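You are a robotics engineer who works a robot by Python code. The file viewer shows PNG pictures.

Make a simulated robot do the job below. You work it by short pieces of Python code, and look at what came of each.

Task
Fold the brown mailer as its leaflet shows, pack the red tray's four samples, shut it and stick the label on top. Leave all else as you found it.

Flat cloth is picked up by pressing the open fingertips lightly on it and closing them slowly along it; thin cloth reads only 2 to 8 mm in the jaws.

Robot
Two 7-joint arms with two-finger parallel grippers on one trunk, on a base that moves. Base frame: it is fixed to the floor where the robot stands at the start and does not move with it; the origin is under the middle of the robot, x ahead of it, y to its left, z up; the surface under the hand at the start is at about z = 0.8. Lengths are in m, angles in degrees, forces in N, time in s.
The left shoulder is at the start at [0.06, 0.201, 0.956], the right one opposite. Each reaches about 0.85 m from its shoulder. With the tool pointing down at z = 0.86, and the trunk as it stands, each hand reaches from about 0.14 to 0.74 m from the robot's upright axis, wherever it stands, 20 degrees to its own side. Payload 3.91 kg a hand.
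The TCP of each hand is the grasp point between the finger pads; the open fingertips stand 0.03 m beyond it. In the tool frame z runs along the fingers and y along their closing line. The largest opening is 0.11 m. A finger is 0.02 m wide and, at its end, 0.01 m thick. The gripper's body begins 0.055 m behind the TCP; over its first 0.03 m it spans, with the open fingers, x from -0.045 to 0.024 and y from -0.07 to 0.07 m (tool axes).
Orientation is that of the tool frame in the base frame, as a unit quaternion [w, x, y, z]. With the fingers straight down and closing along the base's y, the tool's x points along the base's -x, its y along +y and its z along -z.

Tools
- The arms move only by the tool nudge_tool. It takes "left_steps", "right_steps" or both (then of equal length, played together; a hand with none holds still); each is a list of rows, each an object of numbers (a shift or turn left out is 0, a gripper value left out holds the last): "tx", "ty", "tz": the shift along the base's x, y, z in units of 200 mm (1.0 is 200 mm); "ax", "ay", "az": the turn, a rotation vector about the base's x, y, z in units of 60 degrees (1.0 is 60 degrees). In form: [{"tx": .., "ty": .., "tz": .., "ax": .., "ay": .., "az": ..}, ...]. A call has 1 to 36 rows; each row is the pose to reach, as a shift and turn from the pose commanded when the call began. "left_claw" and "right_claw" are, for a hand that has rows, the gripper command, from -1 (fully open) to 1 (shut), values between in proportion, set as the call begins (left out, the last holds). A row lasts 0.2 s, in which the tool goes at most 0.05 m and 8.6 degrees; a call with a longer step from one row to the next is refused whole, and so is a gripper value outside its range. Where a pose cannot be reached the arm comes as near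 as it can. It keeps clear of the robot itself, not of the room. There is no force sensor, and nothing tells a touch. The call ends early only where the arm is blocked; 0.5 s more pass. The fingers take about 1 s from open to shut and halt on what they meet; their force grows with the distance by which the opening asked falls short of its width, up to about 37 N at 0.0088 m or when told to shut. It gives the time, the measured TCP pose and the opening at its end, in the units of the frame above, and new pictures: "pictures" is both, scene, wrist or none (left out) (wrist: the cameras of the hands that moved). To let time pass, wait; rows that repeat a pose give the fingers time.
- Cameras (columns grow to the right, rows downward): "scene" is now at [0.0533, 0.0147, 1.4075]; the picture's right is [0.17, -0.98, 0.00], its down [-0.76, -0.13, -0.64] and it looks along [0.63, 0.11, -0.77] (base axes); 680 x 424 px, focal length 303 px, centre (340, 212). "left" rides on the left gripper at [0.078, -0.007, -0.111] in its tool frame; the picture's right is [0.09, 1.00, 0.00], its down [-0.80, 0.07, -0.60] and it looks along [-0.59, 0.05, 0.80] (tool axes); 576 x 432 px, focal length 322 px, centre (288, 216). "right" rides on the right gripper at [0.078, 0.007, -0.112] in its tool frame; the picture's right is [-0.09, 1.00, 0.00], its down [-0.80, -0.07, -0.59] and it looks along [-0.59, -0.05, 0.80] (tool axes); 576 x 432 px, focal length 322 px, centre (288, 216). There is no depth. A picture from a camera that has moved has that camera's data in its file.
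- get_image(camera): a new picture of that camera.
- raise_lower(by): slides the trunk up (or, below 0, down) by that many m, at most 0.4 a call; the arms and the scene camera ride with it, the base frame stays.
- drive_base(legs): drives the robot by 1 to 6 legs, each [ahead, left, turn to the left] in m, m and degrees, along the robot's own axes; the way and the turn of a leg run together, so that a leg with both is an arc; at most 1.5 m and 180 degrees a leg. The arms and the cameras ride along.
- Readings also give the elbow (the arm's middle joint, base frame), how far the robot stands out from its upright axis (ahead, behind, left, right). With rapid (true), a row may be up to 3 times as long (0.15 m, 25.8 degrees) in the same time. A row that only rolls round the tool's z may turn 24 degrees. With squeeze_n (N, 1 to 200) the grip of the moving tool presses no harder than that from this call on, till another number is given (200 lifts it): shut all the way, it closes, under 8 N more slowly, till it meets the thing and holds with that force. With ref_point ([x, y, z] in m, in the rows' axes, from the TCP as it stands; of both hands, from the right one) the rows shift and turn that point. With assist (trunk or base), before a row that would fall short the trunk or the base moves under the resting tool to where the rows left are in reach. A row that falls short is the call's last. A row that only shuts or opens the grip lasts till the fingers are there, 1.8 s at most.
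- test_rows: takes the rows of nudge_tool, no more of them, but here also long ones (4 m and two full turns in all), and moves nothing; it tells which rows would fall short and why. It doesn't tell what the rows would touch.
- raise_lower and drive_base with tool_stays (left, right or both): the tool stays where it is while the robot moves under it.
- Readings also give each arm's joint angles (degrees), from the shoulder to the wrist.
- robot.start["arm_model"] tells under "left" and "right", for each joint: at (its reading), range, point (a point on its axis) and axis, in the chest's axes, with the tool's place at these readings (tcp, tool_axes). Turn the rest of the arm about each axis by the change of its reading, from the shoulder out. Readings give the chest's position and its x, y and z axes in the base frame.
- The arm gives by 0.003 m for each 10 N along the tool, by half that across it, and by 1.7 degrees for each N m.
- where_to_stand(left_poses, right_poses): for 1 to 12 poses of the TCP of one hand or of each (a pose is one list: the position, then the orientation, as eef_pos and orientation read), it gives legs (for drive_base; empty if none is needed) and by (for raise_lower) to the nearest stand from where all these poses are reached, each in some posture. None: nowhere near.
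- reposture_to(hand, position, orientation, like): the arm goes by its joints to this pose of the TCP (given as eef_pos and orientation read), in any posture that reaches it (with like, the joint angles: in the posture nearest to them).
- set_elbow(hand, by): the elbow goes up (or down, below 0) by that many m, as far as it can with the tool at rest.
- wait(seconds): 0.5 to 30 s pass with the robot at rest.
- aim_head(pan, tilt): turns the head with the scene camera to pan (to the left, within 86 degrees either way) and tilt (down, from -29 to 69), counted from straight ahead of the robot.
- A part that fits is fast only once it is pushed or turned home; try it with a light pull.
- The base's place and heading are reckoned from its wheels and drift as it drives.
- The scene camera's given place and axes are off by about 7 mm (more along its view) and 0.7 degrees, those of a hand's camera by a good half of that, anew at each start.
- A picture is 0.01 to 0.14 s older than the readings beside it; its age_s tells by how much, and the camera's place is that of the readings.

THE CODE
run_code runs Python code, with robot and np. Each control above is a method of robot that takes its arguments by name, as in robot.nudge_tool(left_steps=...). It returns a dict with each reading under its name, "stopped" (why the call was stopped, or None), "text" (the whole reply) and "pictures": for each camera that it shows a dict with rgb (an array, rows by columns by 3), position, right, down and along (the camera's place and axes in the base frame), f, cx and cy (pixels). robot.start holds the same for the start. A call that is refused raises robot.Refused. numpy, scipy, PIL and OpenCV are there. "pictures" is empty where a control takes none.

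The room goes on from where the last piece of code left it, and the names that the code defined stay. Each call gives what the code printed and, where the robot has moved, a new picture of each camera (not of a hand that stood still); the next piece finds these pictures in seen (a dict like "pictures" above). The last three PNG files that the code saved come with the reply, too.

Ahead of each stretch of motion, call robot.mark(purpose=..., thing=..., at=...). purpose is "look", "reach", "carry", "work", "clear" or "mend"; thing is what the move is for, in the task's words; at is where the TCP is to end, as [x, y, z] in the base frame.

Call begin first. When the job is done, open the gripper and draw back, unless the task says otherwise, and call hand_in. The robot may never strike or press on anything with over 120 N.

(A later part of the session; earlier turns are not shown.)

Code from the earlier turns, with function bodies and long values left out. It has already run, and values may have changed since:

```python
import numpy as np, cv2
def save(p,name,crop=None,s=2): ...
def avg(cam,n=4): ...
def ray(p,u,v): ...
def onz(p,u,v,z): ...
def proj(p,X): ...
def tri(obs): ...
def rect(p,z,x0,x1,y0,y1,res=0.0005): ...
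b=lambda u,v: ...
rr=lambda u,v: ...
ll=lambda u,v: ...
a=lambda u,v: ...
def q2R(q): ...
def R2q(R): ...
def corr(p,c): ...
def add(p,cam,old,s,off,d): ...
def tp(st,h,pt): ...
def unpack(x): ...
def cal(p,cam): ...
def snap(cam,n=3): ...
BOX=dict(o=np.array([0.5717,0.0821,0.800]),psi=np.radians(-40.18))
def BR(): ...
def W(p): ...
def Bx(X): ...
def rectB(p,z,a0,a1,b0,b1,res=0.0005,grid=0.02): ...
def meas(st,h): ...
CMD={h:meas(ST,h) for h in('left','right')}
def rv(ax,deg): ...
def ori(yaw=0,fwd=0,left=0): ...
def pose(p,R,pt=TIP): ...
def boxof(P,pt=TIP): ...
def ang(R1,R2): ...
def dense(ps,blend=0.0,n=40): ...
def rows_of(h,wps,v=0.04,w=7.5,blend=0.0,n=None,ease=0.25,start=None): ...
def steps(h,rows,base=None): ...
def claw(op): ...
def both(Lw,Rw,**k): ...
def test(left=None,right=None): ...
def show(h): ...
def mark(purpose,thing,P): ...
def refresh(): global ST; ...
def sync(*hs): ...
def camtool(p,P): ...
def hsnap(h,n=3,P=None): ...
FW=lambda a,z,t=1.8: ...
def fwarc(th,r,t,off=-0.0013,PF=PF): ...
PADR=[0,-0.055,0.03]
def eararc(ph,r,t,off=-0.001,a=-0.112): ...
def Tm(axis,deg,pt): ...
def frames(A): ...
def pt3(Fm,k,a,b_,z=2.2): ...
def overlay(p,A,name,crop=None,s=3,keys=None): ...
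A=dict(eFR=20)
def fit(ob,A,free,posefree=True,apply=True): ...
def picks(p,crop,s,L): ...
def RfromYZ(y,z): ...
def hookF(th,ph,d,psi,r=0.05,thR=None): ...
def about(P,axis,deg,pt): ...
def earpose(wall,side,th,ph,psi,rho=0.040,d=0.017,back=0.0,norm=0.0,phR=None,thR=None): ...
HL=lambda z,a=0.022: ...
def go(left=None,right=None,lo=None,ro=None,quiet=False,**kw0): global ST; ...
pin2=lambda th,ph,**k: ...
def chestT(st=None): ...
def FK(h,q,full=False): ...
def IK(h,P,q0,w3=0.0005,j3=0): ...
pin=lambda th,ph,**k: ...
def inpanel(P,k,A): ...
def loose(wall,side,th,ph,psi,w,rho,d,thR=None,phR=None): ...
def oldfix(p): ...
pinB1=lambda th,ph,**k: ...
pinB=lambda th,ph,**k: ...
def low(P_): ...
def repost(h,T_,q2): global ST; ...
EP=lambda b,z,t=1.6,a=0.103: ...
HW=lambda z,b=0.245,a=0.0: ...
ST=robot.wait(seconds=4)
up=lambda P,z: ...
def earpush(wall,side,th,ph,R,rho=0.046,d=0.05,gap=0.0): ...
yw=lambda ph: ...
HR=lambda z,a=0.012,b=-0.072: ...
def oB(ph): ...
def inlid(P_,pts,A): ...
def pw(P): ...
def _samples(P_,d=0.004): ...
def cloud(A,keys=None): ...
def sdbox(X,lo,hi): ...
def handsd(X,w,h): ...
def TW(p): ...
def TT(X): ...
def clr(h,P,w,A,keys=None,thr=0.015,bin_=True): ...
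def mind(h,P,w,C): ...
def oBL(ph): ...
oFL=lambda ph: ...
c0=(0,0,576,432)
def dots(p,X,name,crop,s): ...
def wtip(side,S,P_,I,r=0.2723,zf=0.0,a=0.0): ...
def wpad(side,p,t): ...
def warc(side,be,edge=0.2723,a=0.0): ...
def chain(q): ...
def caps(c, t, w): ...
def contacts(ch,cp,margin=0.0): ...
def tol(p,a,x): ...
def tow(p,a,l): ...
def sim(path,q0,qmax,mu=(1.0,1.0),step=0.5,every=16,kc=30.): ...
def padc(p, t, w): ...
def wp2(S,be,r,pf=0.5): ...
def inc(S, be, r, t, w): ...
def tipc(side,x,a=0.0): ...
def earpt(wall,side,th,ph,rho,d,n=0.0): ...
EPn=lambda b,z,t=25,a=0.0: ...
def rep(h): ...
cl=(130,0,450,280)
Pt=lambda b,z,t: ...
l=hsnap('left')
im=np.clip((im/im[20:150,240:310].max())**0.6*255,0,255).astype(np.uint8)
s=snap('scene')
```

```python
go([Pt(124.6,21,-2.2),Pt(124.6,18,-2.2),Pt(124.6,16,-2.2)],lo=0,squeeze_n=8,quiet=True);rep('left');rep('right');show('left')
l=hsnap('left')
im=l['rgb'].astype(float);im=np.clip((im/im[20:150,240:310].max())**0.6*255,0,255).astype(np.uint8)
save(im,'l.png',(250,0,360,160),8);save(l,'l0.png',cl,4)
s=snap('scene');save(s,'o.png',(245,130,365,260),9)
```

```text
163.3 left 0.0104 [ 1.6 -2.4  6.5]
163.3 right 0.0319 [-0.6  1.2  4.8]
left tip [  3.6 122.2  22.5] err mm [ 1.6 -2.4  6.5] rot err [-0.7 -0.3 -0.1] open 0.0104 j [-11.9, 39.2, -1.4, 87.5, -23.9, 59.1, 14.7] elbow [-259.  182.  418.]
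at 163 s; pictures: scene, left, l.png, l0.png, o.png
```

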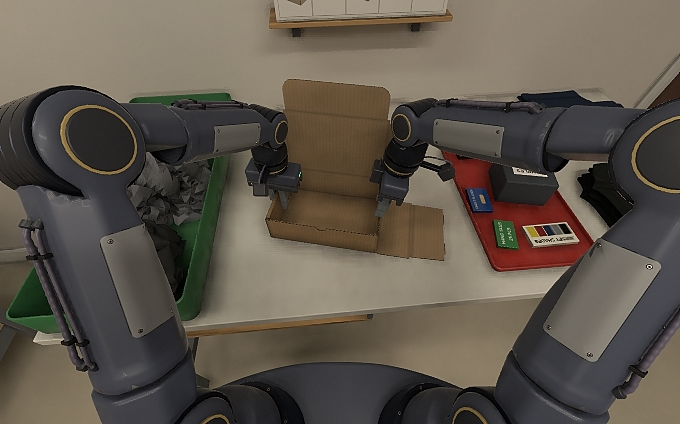

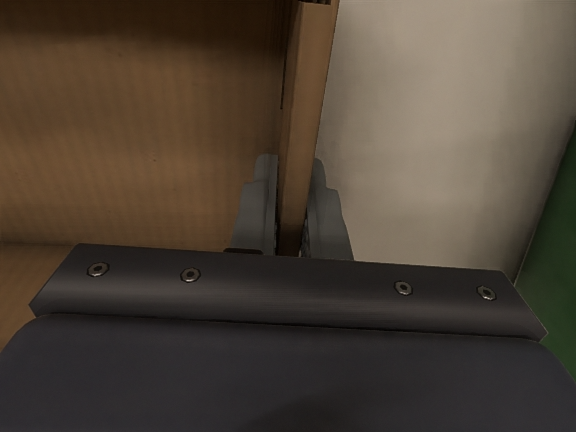

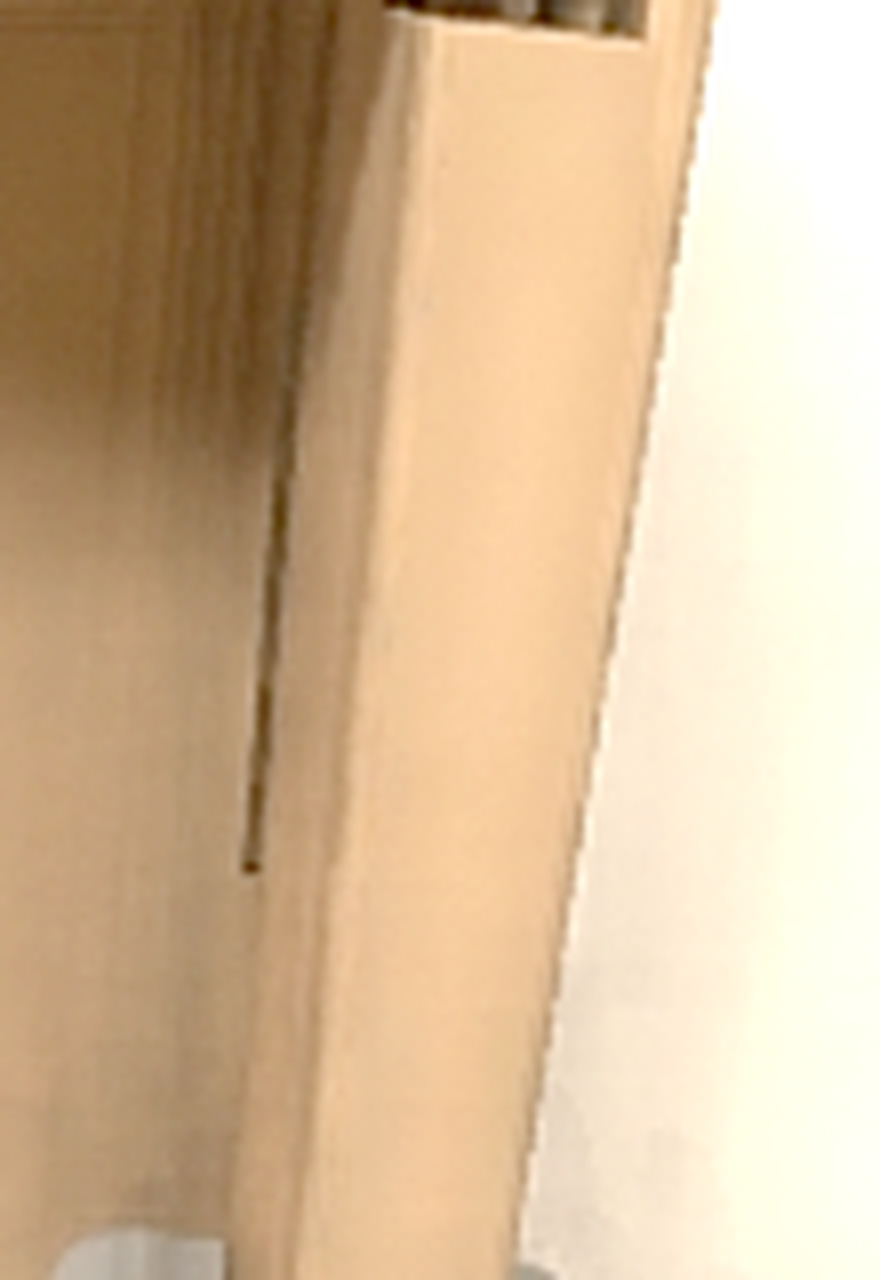

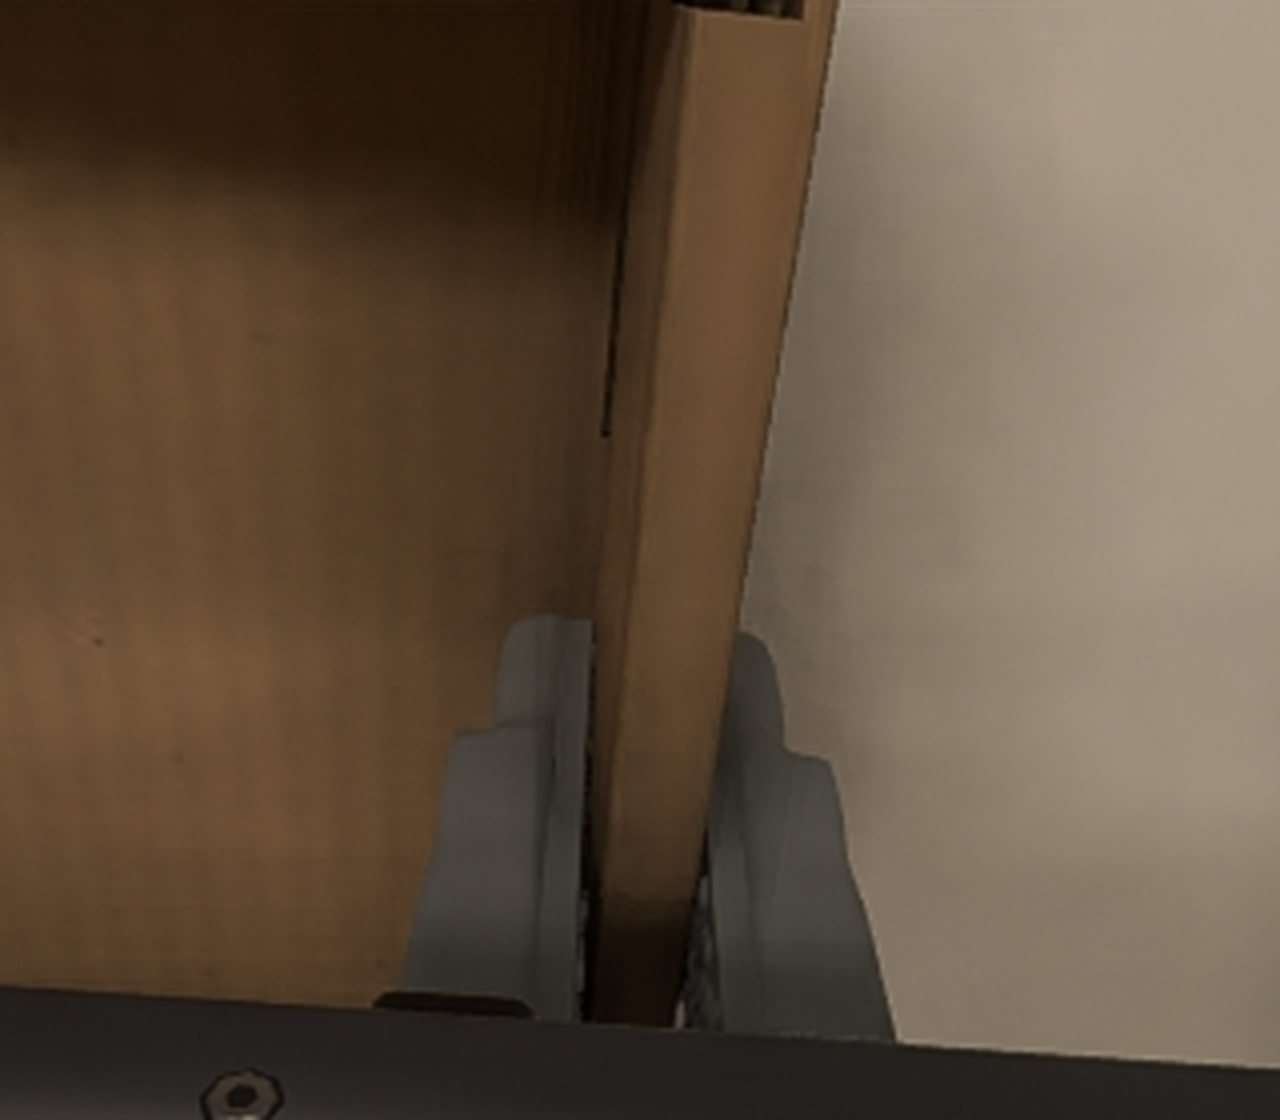

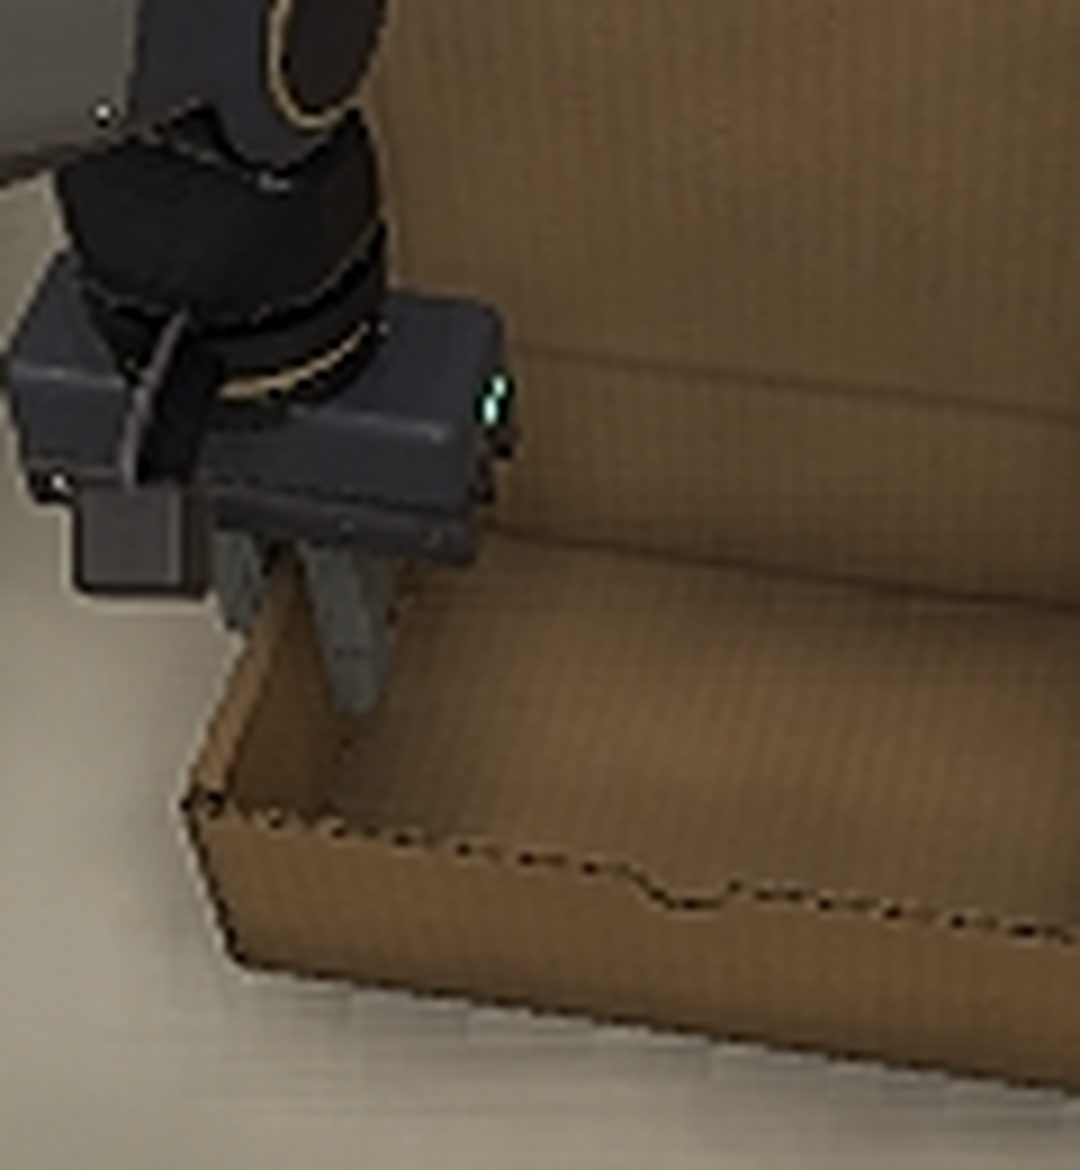

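```python
go([Pt(123.2,21,-0.5),Pt(123.2,22,0)],lo=0.034,squeeze_n=200,quiet=True);rep('left');rep('right');show('left')
l=hsnap('left')
im=l['rgb'].astype(float);im=np.clip((im/im[20:150,240:310].max())**0.6*255,0,255).astype(np.uint8)
save(im,'l.png',(240,0,360,260),5)
s=snap('scene');save(s,'o.png',(245,130,365,260),9)
```

```text
163.9 left 0.0342 [ 0.1 -0.5  0.9]
163.9 right 0.0318 [-0.5  1.3  4.8]
left tip [  2.1 122.7  22.9] err mm [ 0.1 -0.5  0.9] rot err [-0.1 -0.5 -0.2] open 0.0342 j [-10.7, 38.5, -0.6, 87.8, -22.7, 58.7, 13.4] elbow [-264.  188.  422.]
at 164 s; pictures: scene, left, l.png, o.png
```

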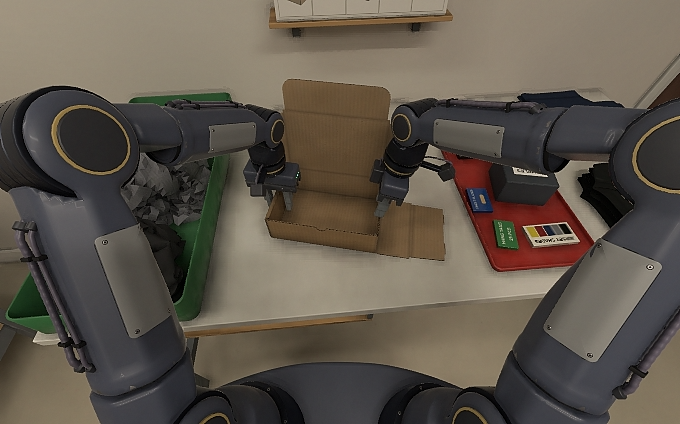

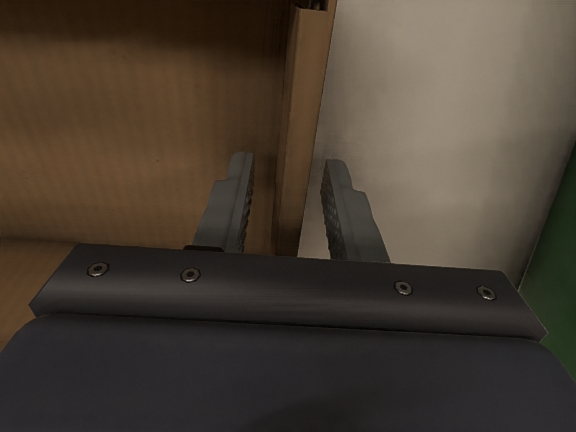

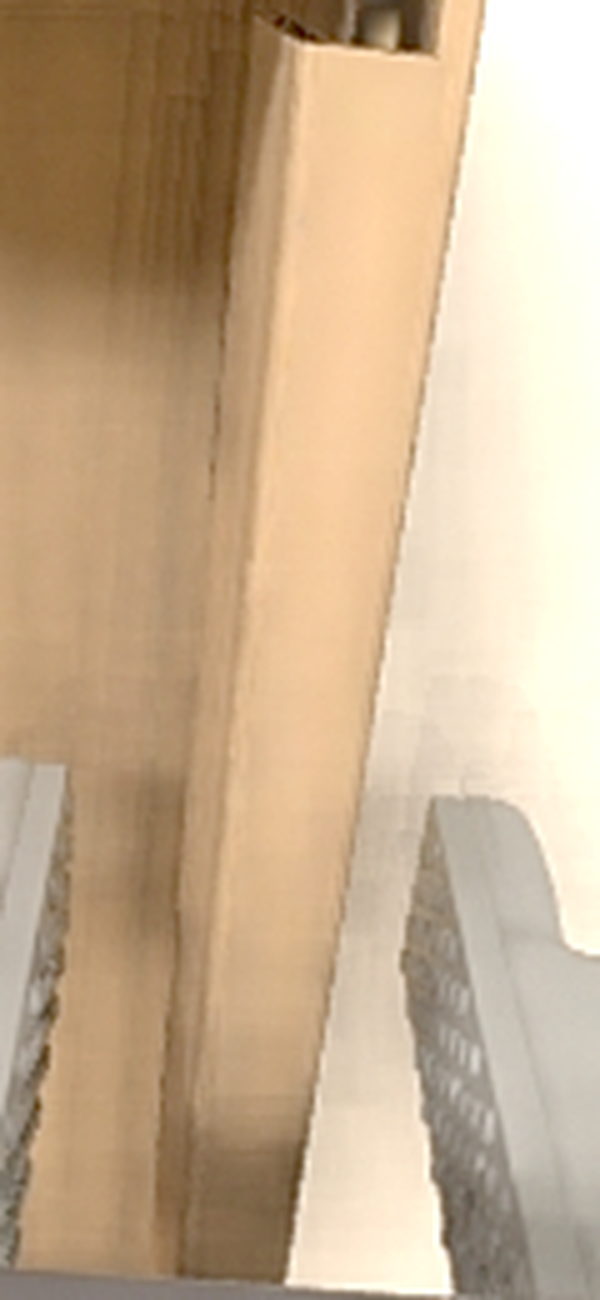

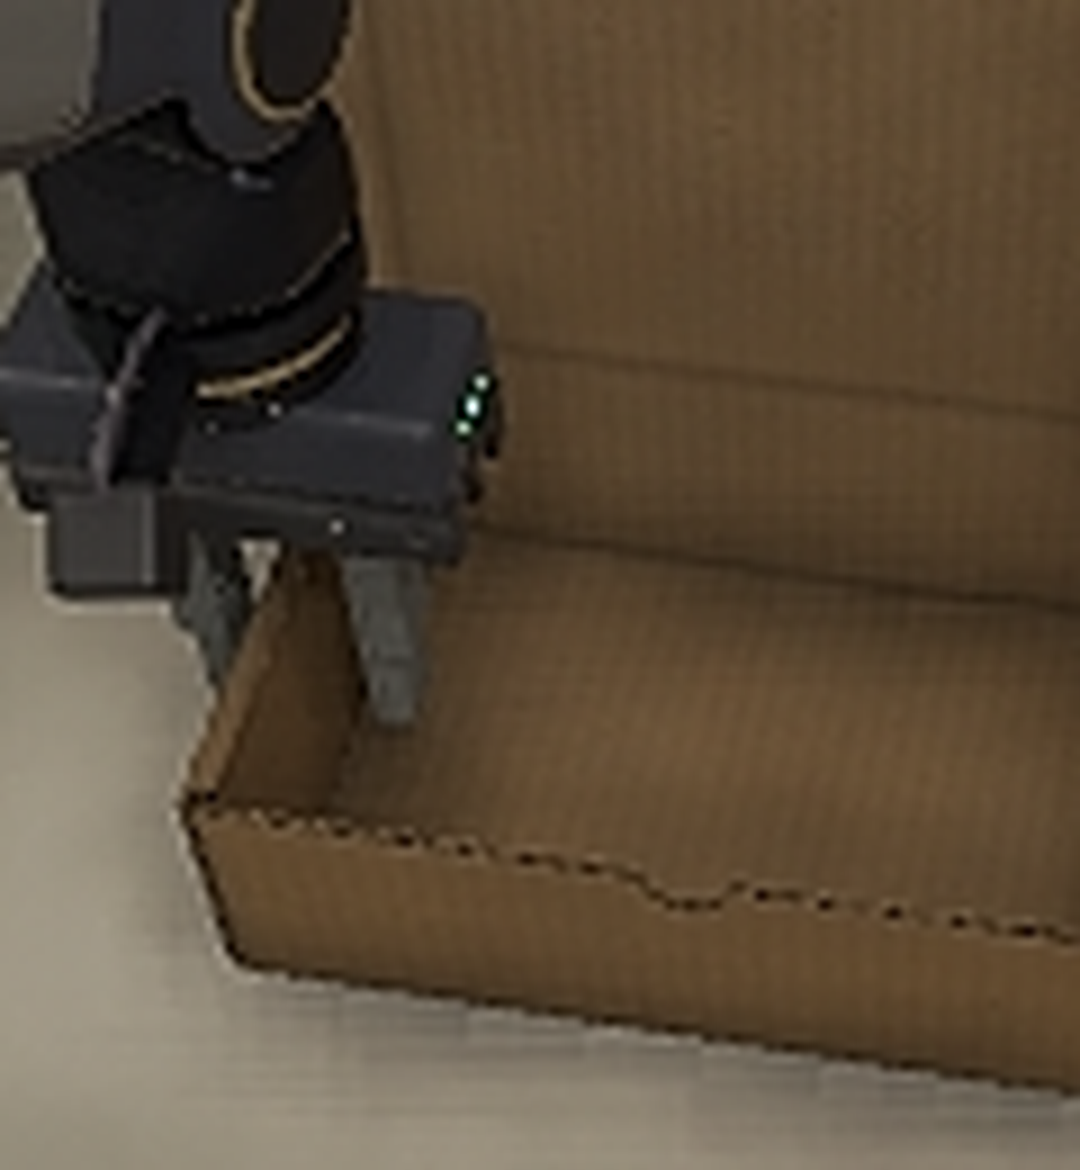

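```python
A.update(SL=90,PL=90,IL=90,eFL=90,eBL=90)
BOX['o']=W([0,0.0033,0])
s=snap('scene');overlay(s,A,'o.png',(205,60,485,300),5)
rimT=TW([[a,b,0.02] for a in np.arange(-0.155,0.42,0.005) for b in(-0.317,)])
print((Bx(rimT)*1000).round()[::12])
AR=dict(A,eFR=68,eBR=68,F=84,B=84)
P0=wpad('R',[0,-0.279,0.014],1.6)
wps=[pose([-0.001,-0.120,0.095],ori(90,0,10)),pose([-0.012,-0.185,0.105],ori(62,0,8)),pose([-0.008,-0.224,0.085],ori(15,0,3)),wpad('R',[0,-0.279,0.05],1.6),P0]
Ra=rows_of('right',wps,blend=0.012,v=0.03,w=8.2)
for P in Ra: print(pw(P)[0],clr('right',P,0.11,AR,thr=0.015))
test(right=Ra)
```

```text
[[ -79. -379.   20.]
 [ -21. -363.   20.]
 [  36. -348.   20.]
 [  94. -333.   20.]
 [ 152. -317.   20.]
 [ 210. -302.   20.]
 [ 268. -286.   20.]
 [ 326. -271.   20.]
 [ 384. -255.   20.]
 [ 442. -240.   20.]]
[  -0.4 -118.7   76.3] ['fing-eFR 3', 'fing-eBR 3']
[  -1.3 -122.3   93.2] []
[  -3.6 -135.5   97.4] []
[  -6.4 -152.5  100. ] []
[  -9.6 -170.9  102.8] []
[ -11.7 -186.3  104.1] []
[ -11.  -193.1  100.8] []
[ -10.2 -199.6   97.5] []
[  -9.6 -206.2   94.1] []
[  -8.9 -212.8   90.7] []
[  -8.4 -219.3   87.4] []
[  -6.8 -224.    79.8] []
[  -2.9 -224.    63.6] ['fing-eFR 13']
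[  -0.2 -224.    47.5] ['fing-eFR 12', 'fing-eBR 13']
[  -0.  -224.    29.3] ['fing-eFR 12', 'fing-eBR 12']
[   0.  -224.    15.5] ['fing-eFR 11', 'fing-eBR 11', 'fing-IR 14']
every row is in reach
at 164 s; pictures: scene, o.png
```

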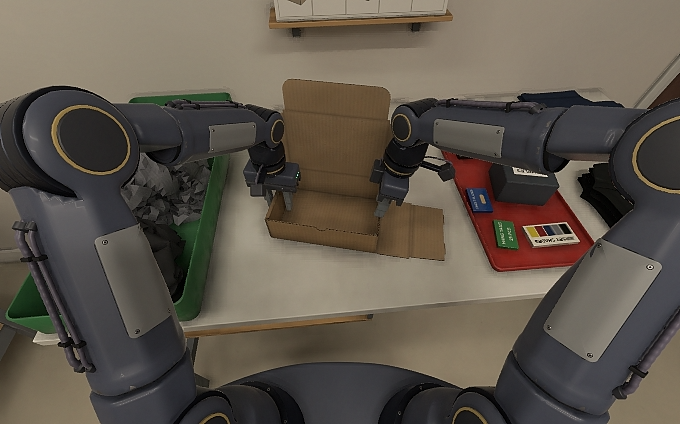

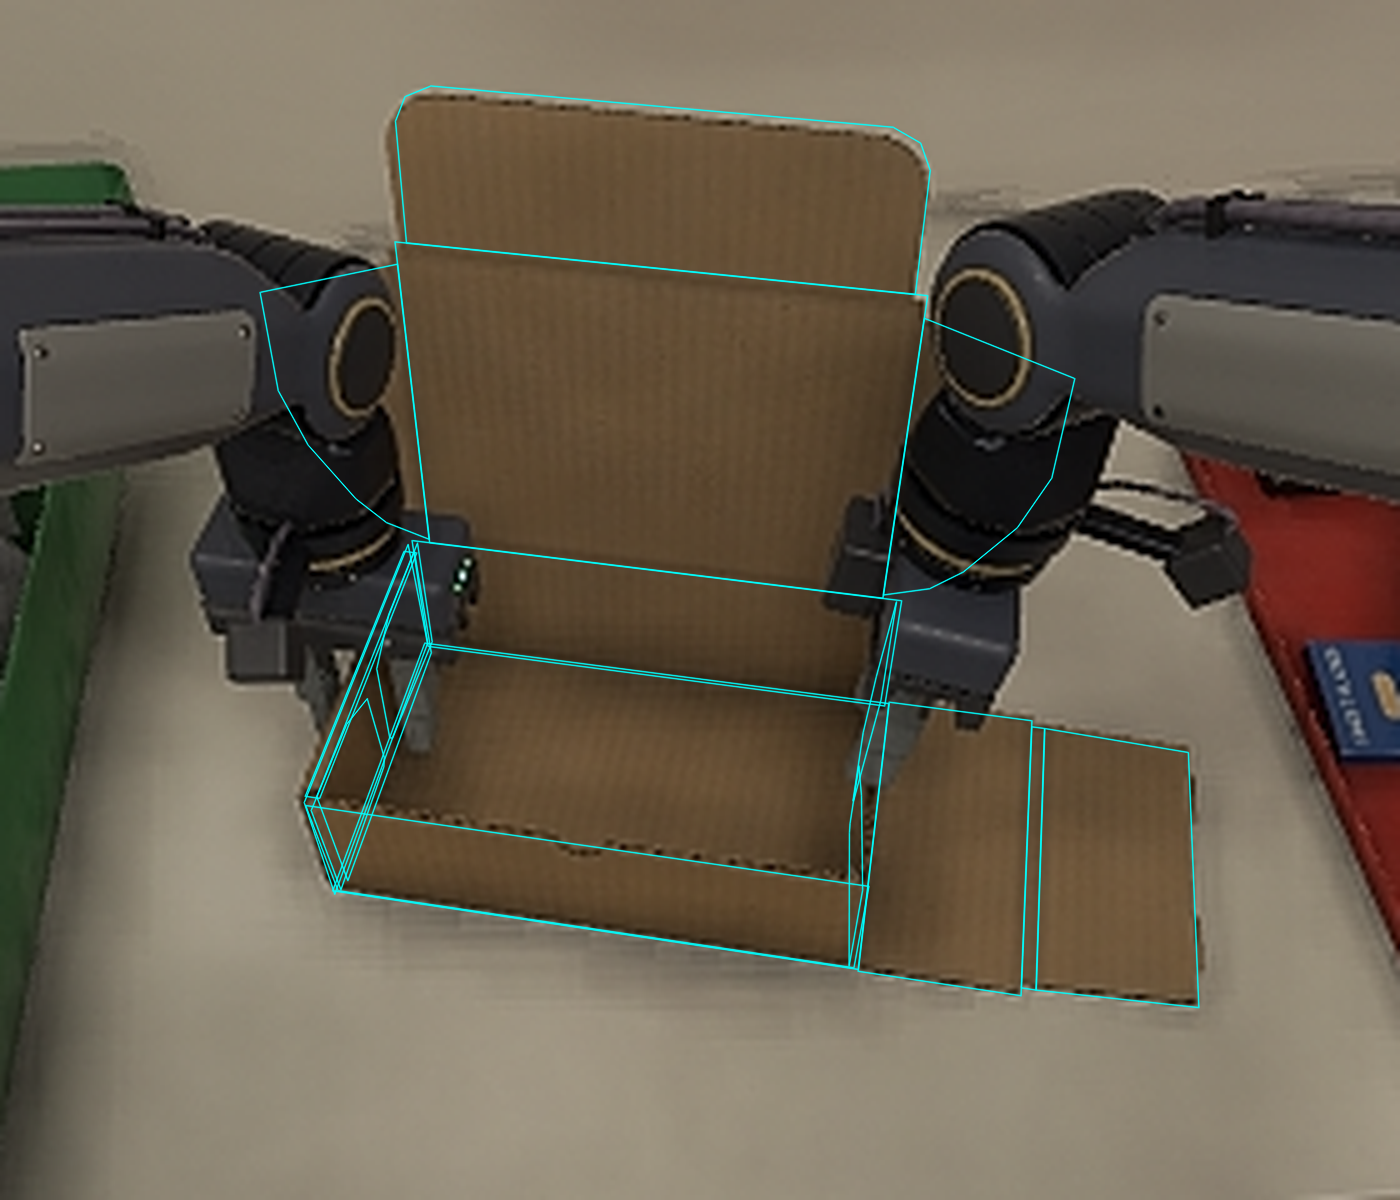

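```python
HLW=lambda z:pose([0.002,0.1198,z/1000],ori(0,0,0))
mark('reach','right side wall',P0)
go([HLW(22),HLW(22),HLW(22),HLW(18),HLW(15)],[CMD['right']]*3+Ra[:2],lo=0,quiet=True)
go(right=Ra[2:],ro=0.11)
r=hsnap('right');overlay(r,AR,'r.png',None,2.5,keys=['base','SR','PR','IR','eFR','eBR'])
s=snap('scene');overlay(s,AR,'o.png',(225,60,505,300),5)
```

```text
t 169.2 rows 14
left tip [  3.1 118.4  23.7] err mm [ 1.1 -1.4  8.7] rot err [-0.1 -0.9 -0.2] open 0.0089 j [-10.7, 38.6, -0.7, 87.7, -22.8, 58.5, 13.4] elbow [-261.  184.  417.]
right tip [  -1.4 -224.7   16.2] err mm [-1.4 -0.7  0.7] rot err [ 0.1 -0.   0.1] open 0.11 j [-7.7, 29.5, -2.8, 102.1, -21.7, 51.9, 28.3] elbow [-215. -350.  439.]
at 169 s; pictures: scene, right, left, r.png, o.png
```

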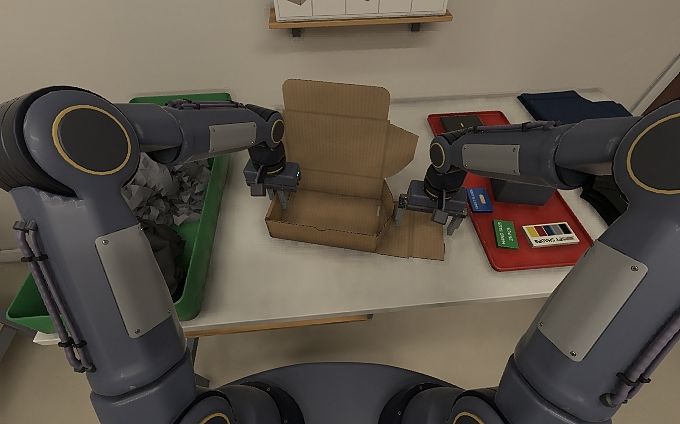

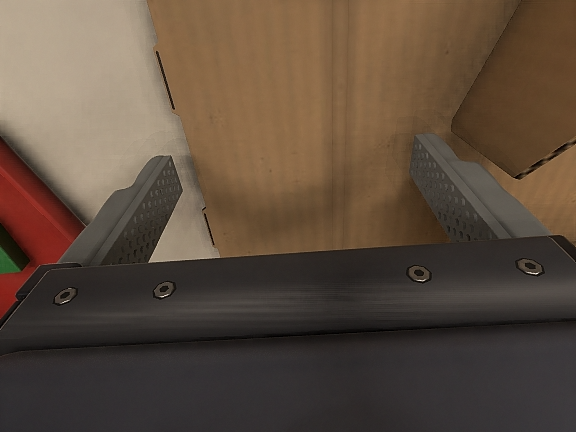

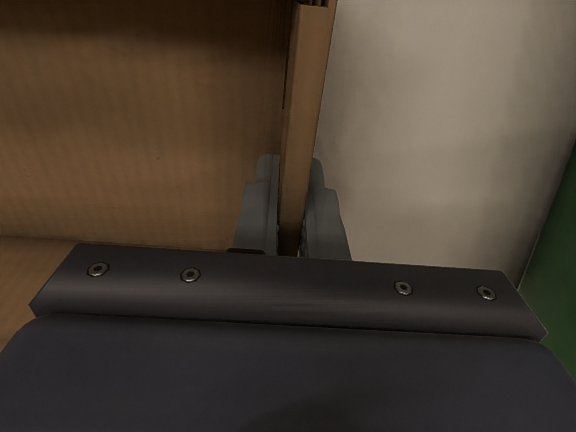

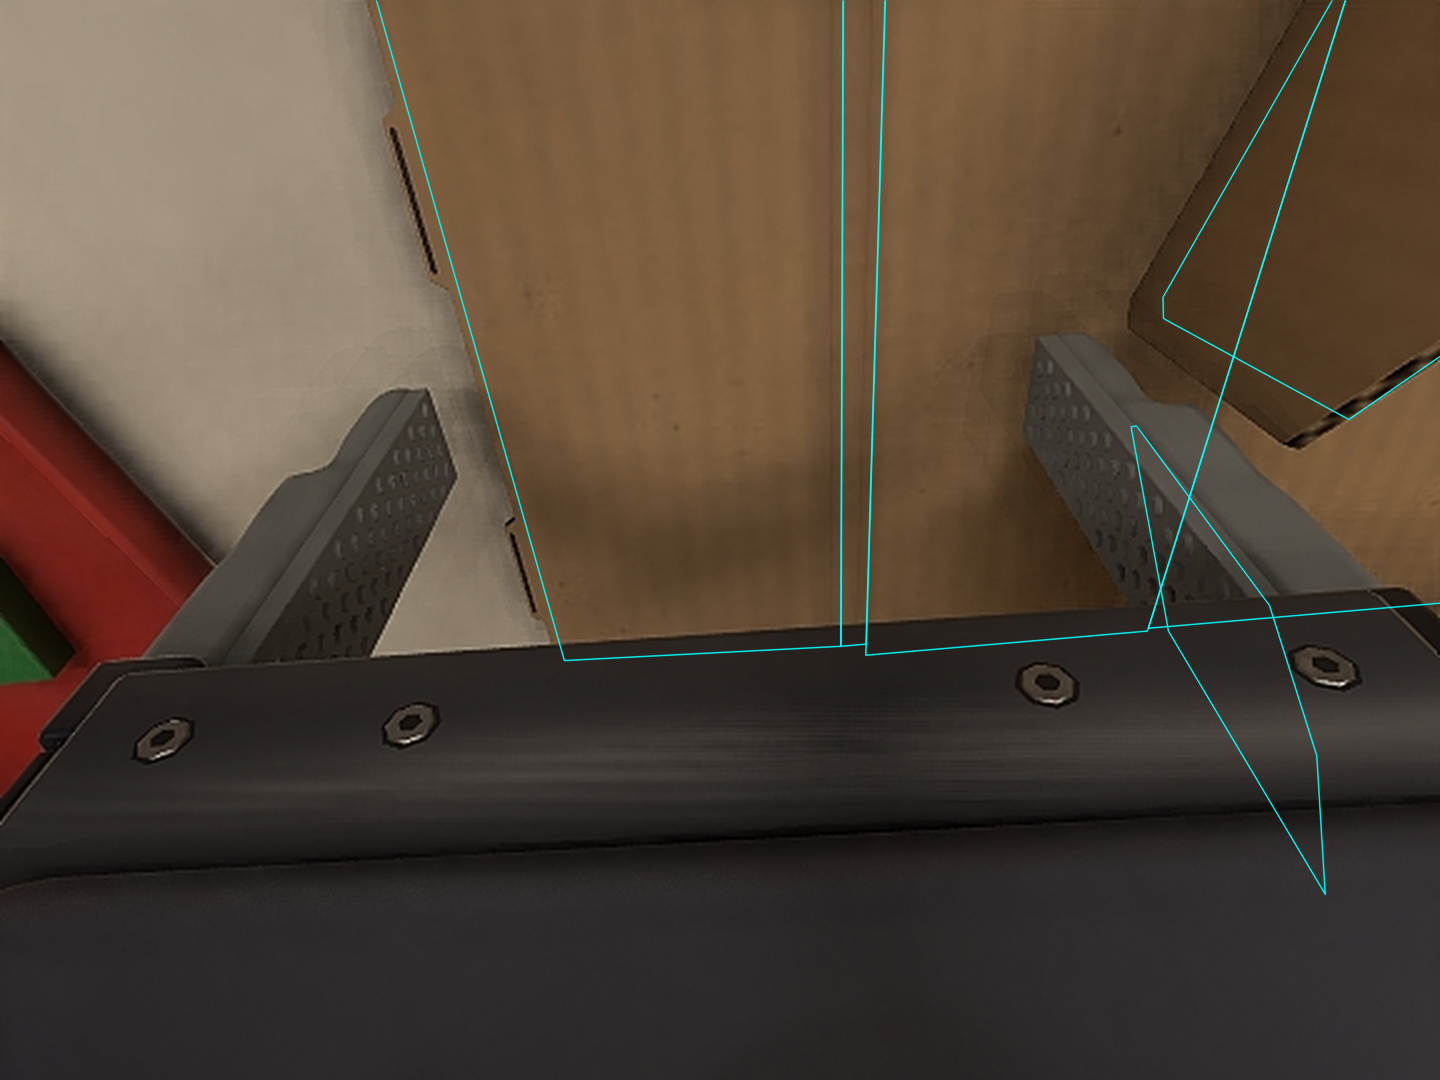

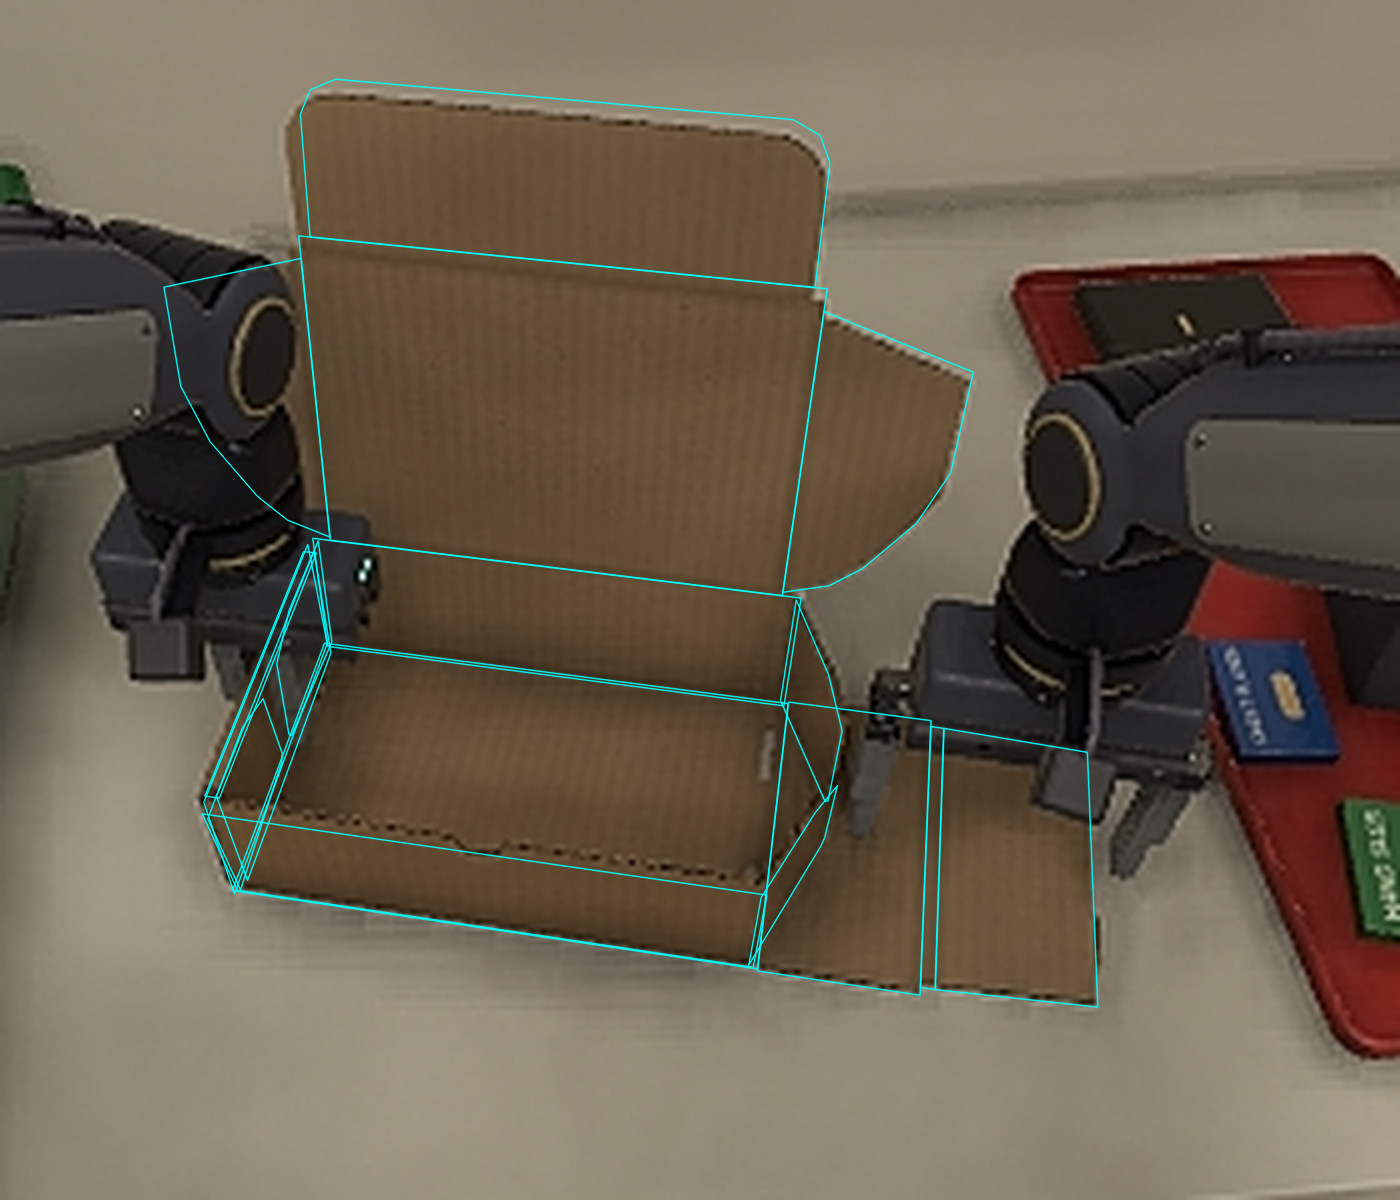

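```python
BOX['o']=W([0,-0.0015,0]);A.update(F=88,B=87,eFR=66,eBR=68)
def warc2(be):
    p=wtip('R',0,0,be,np.interp(be,[0,30,95],[0.2687,0.2688,0.2685]))
    p[2]-=0.002*max(0,1-be/10)
    return wpad('R',p,np.interp(be,[0,7,11,30,53,73,95],[1.6,-2.6,-2.2,10,21,27,30]))
dn=wpad('R',[0,-0.277,-0.0017],1.6)
R1=rows_of('right',[dn],v=0.009)+[dn]+rows_of('right',[warc2(0)],start=dn,v=0.004)+[warc2(0)]
R2_=rows_of('right',[warc2(b_) for b_ in np.arange(1,12,1.0)],start=warc2(0),v=0.005,w=2,ease=0.01)
R3=rows_of('right',[warc2(b_) for b_ in np.arange(12,95.1,1.0)],start=R2_[-1],v=0.011,w=4,ease=0.1)
print(len(R1),len(R2_),len(R3))
for P in R3[::2]: print(pw(P)[0],clr('right',P,0.11,A,keys=['eFR','eBR','lid','fR','B','F'],thr=0.012))
test(right=R1+R2_+R3)
mark('work','right side wall',R3[-1]);go(right=R1+R2_+R3)
AA=dict(A,PR=10,IR=85)
r=hsnap('right');overlay(r,AA,'r.png',None,2,keys=['base','SR','PR','IR'])
s=snap('scene');overlay(s,AA,'o.png',(225,60,505,300),4)
```

```text
8 4 11
[   0.  -211.8   17.7] ['fing-eFR 2', 'fing-eBR 1']
[  -0.  -207.6   38.1] ['fing-eFR 3', 'fing-eBR 3']
[  -0.  -199.8   59. ] []
[   0.  -187.3   78.2] []
[  -0.  -168.    91.6] []
[  -0.  -149.7   94.9] []
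every row is in reach
t 174.1 rows 23
left tip [  4.4 122.4  23.8] err mm [2.4 1.1 8.8] rot err [ 0.3 -0.8 -0.1] open 0.0089 j [-10.8, 38.6, -0.8, 87.5, -23.0, 58.7, 13.4] elbow [-262.  184.  421.]
right tip [   0.6 -151.4   95.7] err mm [ 0.6 -1.7  0.8] rot err [-0.4  0.   0. ] open 0.11 j [5.7, 22.8, 11.2, 99.6, 5.7, 52.7, 9.6] elbow [-245. -395.  442.]
at 174 s; pictures: scene, right, r.png, o.png
```

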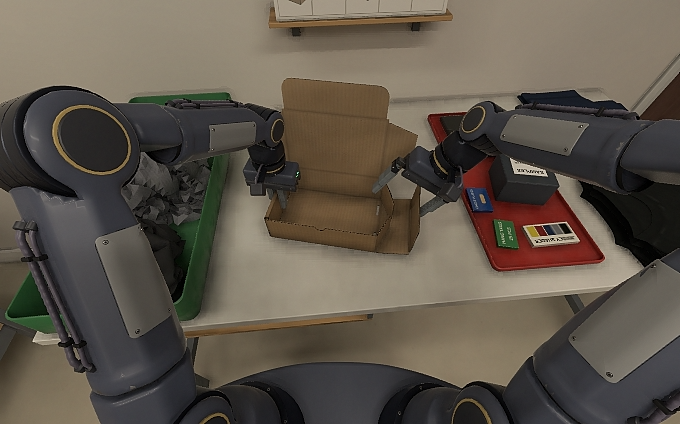

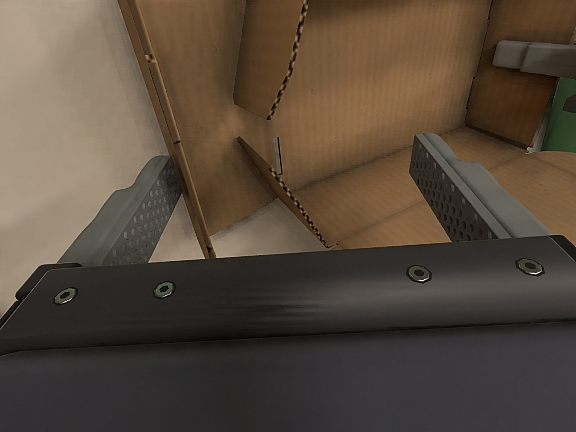

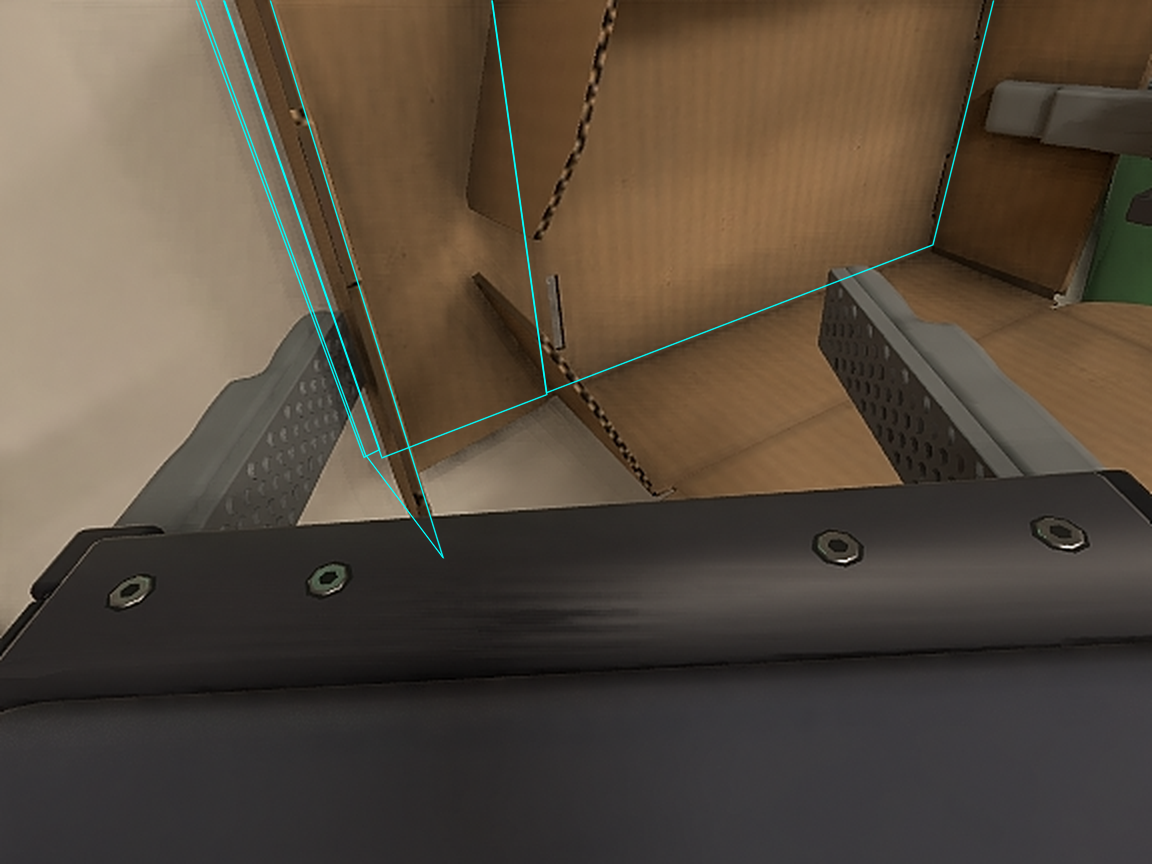

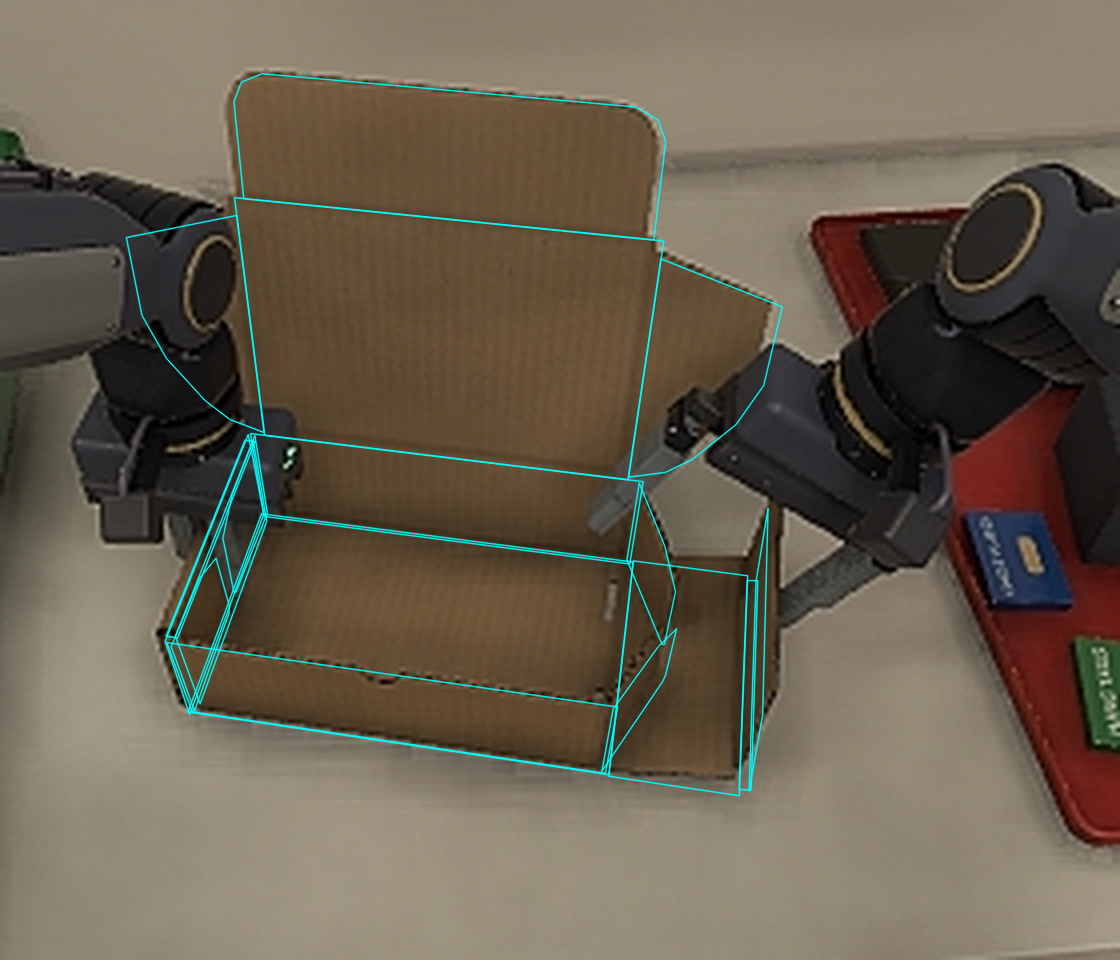

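```python
cs2=(225,60,505,300)
ob=picks(r,c0,2,[('base',(25.5,-119),(549,276)),('base',(58,-119),(556,349)),('IR',(-55,-276,1.1),(297,112)),('IR',(-28,-276,1.1),(352,283)),('IR',(28,-276,1.1),(420,500)),('eFR',(-133,-194,1.1),(538,237)),('eBR',(133,-194,1.1),(545,340))])
ob+=picks(s,cs2,4,[('SR',(-80,-195.5),(733,776)),('base',(41.7,-116.5),(610,600)),('F',(-151,-121,1.1),(608,703)),('base',(-79,-123),(603,771)),('base',(-79,123),(186,710))])
A3=dict(A,SR=15,PR=25,IR=45)
fit(ob,A3,['SR','IR','F','B','eFR','eBR']);A.update(A3)
Pm=meas(ST,'right');pe=boxof(Pm,PADR)[0];print(pe*1000,(np.linalg.inv(frames(A)['IR'])@np.r_[pe,1])*1000)
```

```text
shift a,b mm, turn [ 2.49  3.46 -0.1 ] {'SR': np.float64(13.4), 'IR': np.float64(48.6), 'F': np.float64(89.0), 'B': np.float64(83.9), 'eFR': np.float64(69.5), 'eBR': np.float64(65.7)} res [-0.7 -1.1  0.3 -0.4  0.9  1.9 -1.2 -2.8  0.2  1.4  0.  -0.2  0.  -0.   0.1 -0.2  0.5  0.5  0.7 -0.3 -0.1 -0.3 -0.7 -0.8]
[  -1.5386 -202.6492   68.5476] [  -1.5386 -248.754    -0.5026 1000.    ]
at 174 s; pictures: none, as the robot has not moved
```

```python
def wp2(S,be,r,pf=0.5): return wtip('L',S,pf*be,(1-pf)*be,r/1000)[1:]*1000
pD=[padc(wp2(S_,b_,r_,0.42),t_,w_) for S_,b_,r_,t_,w_ in[(22,73,248.7,29,95),(36,72,249,27,62),(52,72,249.5,24,55),(70,74,250,21,55),(85,76,250.5,19,55)]]
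print(np.round(pD))
Rd=rows_of('right',[tipc('R',x) for x in pD],v=0.014,blend=0.004)
Re=rows_of('right',[tipc('R',x) for x in([85,124,14],[150,137,6],[222,138,0],[256,120,0])],start=Rd[-1],v=0.035,blend=0.015)
print(len(Rd),len(Re));test(right=Rd+Re)
for P in (Rd+Re)[::2]: print(pw(P)[0],clr('right',P,0.06,A,keys=['lid','fR','B','F','tuck'],thr=0.025))
mark('work','right side wall',Rd[-1]);go(right=Rd,ro=0.055)
s0=snap('scene',1);overlay(s0,dict(A,SR=85,PR=32,IR=44),'o0.png',cs2,4)
mark('reach','right inner wall',Re[-1]);go(right=Re)
AA=dict(A,SR=38,PR=14,IR=24)
r=hsnap('right');overlay(r,AA,'r.png',None,2,keys=['base','SR','PR','IR'])
s=snap('scene');overlay(s,AA,'o.png',cs2,4)
```

```text
[[150. 103.  29.  95.]
 [143. 109.  27.  62.]
 [118. 116.  24.  55.]
 [ 83. 115.  21.  55.]
 [ 55. 105.  19.  55.]]
10 7
every row is in reach
[  -0.7 -150.5  100.8] []
[  -0.  -133.   111.6] []
[   0.  -108.1  115.5] []
[  0.  -82.6 114.2] []
[ -0.  -61.3 107.1] []
[  0.  -72.1 115.8] []
[  -0.  -137.8  134.5] []
[  -0.  -209.   137.7] []
[  -0. -256.  120.] []
t 176.4 rows 10
left tip [  1.6 118.5  23.7] err mm [2.3 0.7 8.7] rot err [ 0.1 -0.8 -0.1] open 0.0089 j [-10.9, 38.6, -0.8, 87.5, -22.9, 58.8, 13.6] elbow [-266.  178.  418.]
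right tip [ -0.8 -54.7 105.2] err mm [-0.8  0.1  0.3] rot err [0.  0.1 0.2] open 0.0555 j [-15.2, 32.0, 8.0, 89.3, -7.8, 56.9, 34.7] elbow [-217. -327.  440.]
t 178.2 rows 7
left tip [  1.  118.3  23.1] err mm [1.7 0.4 8.1] rot err [ 0.1 -0.7 -0.1] open 0.0089 j [-10.9, 38.6, -0.8, 87.5, -22.9, 58.9, 13.6] elbow [-266.  178.  418.]
right tip [   0.5 -256.6  121.2] err mm [ 0.5 -0.6  1.2] rot err [0.1 0.  0.1] open 0.0555 j [-8.5, 19.6, -1.5, 93.7, -20.6, 70.4, 24.0] elbow [-270. -377.  459.]
at 178 s; pictures: scene, right, o0.png, r.png, o.png
```

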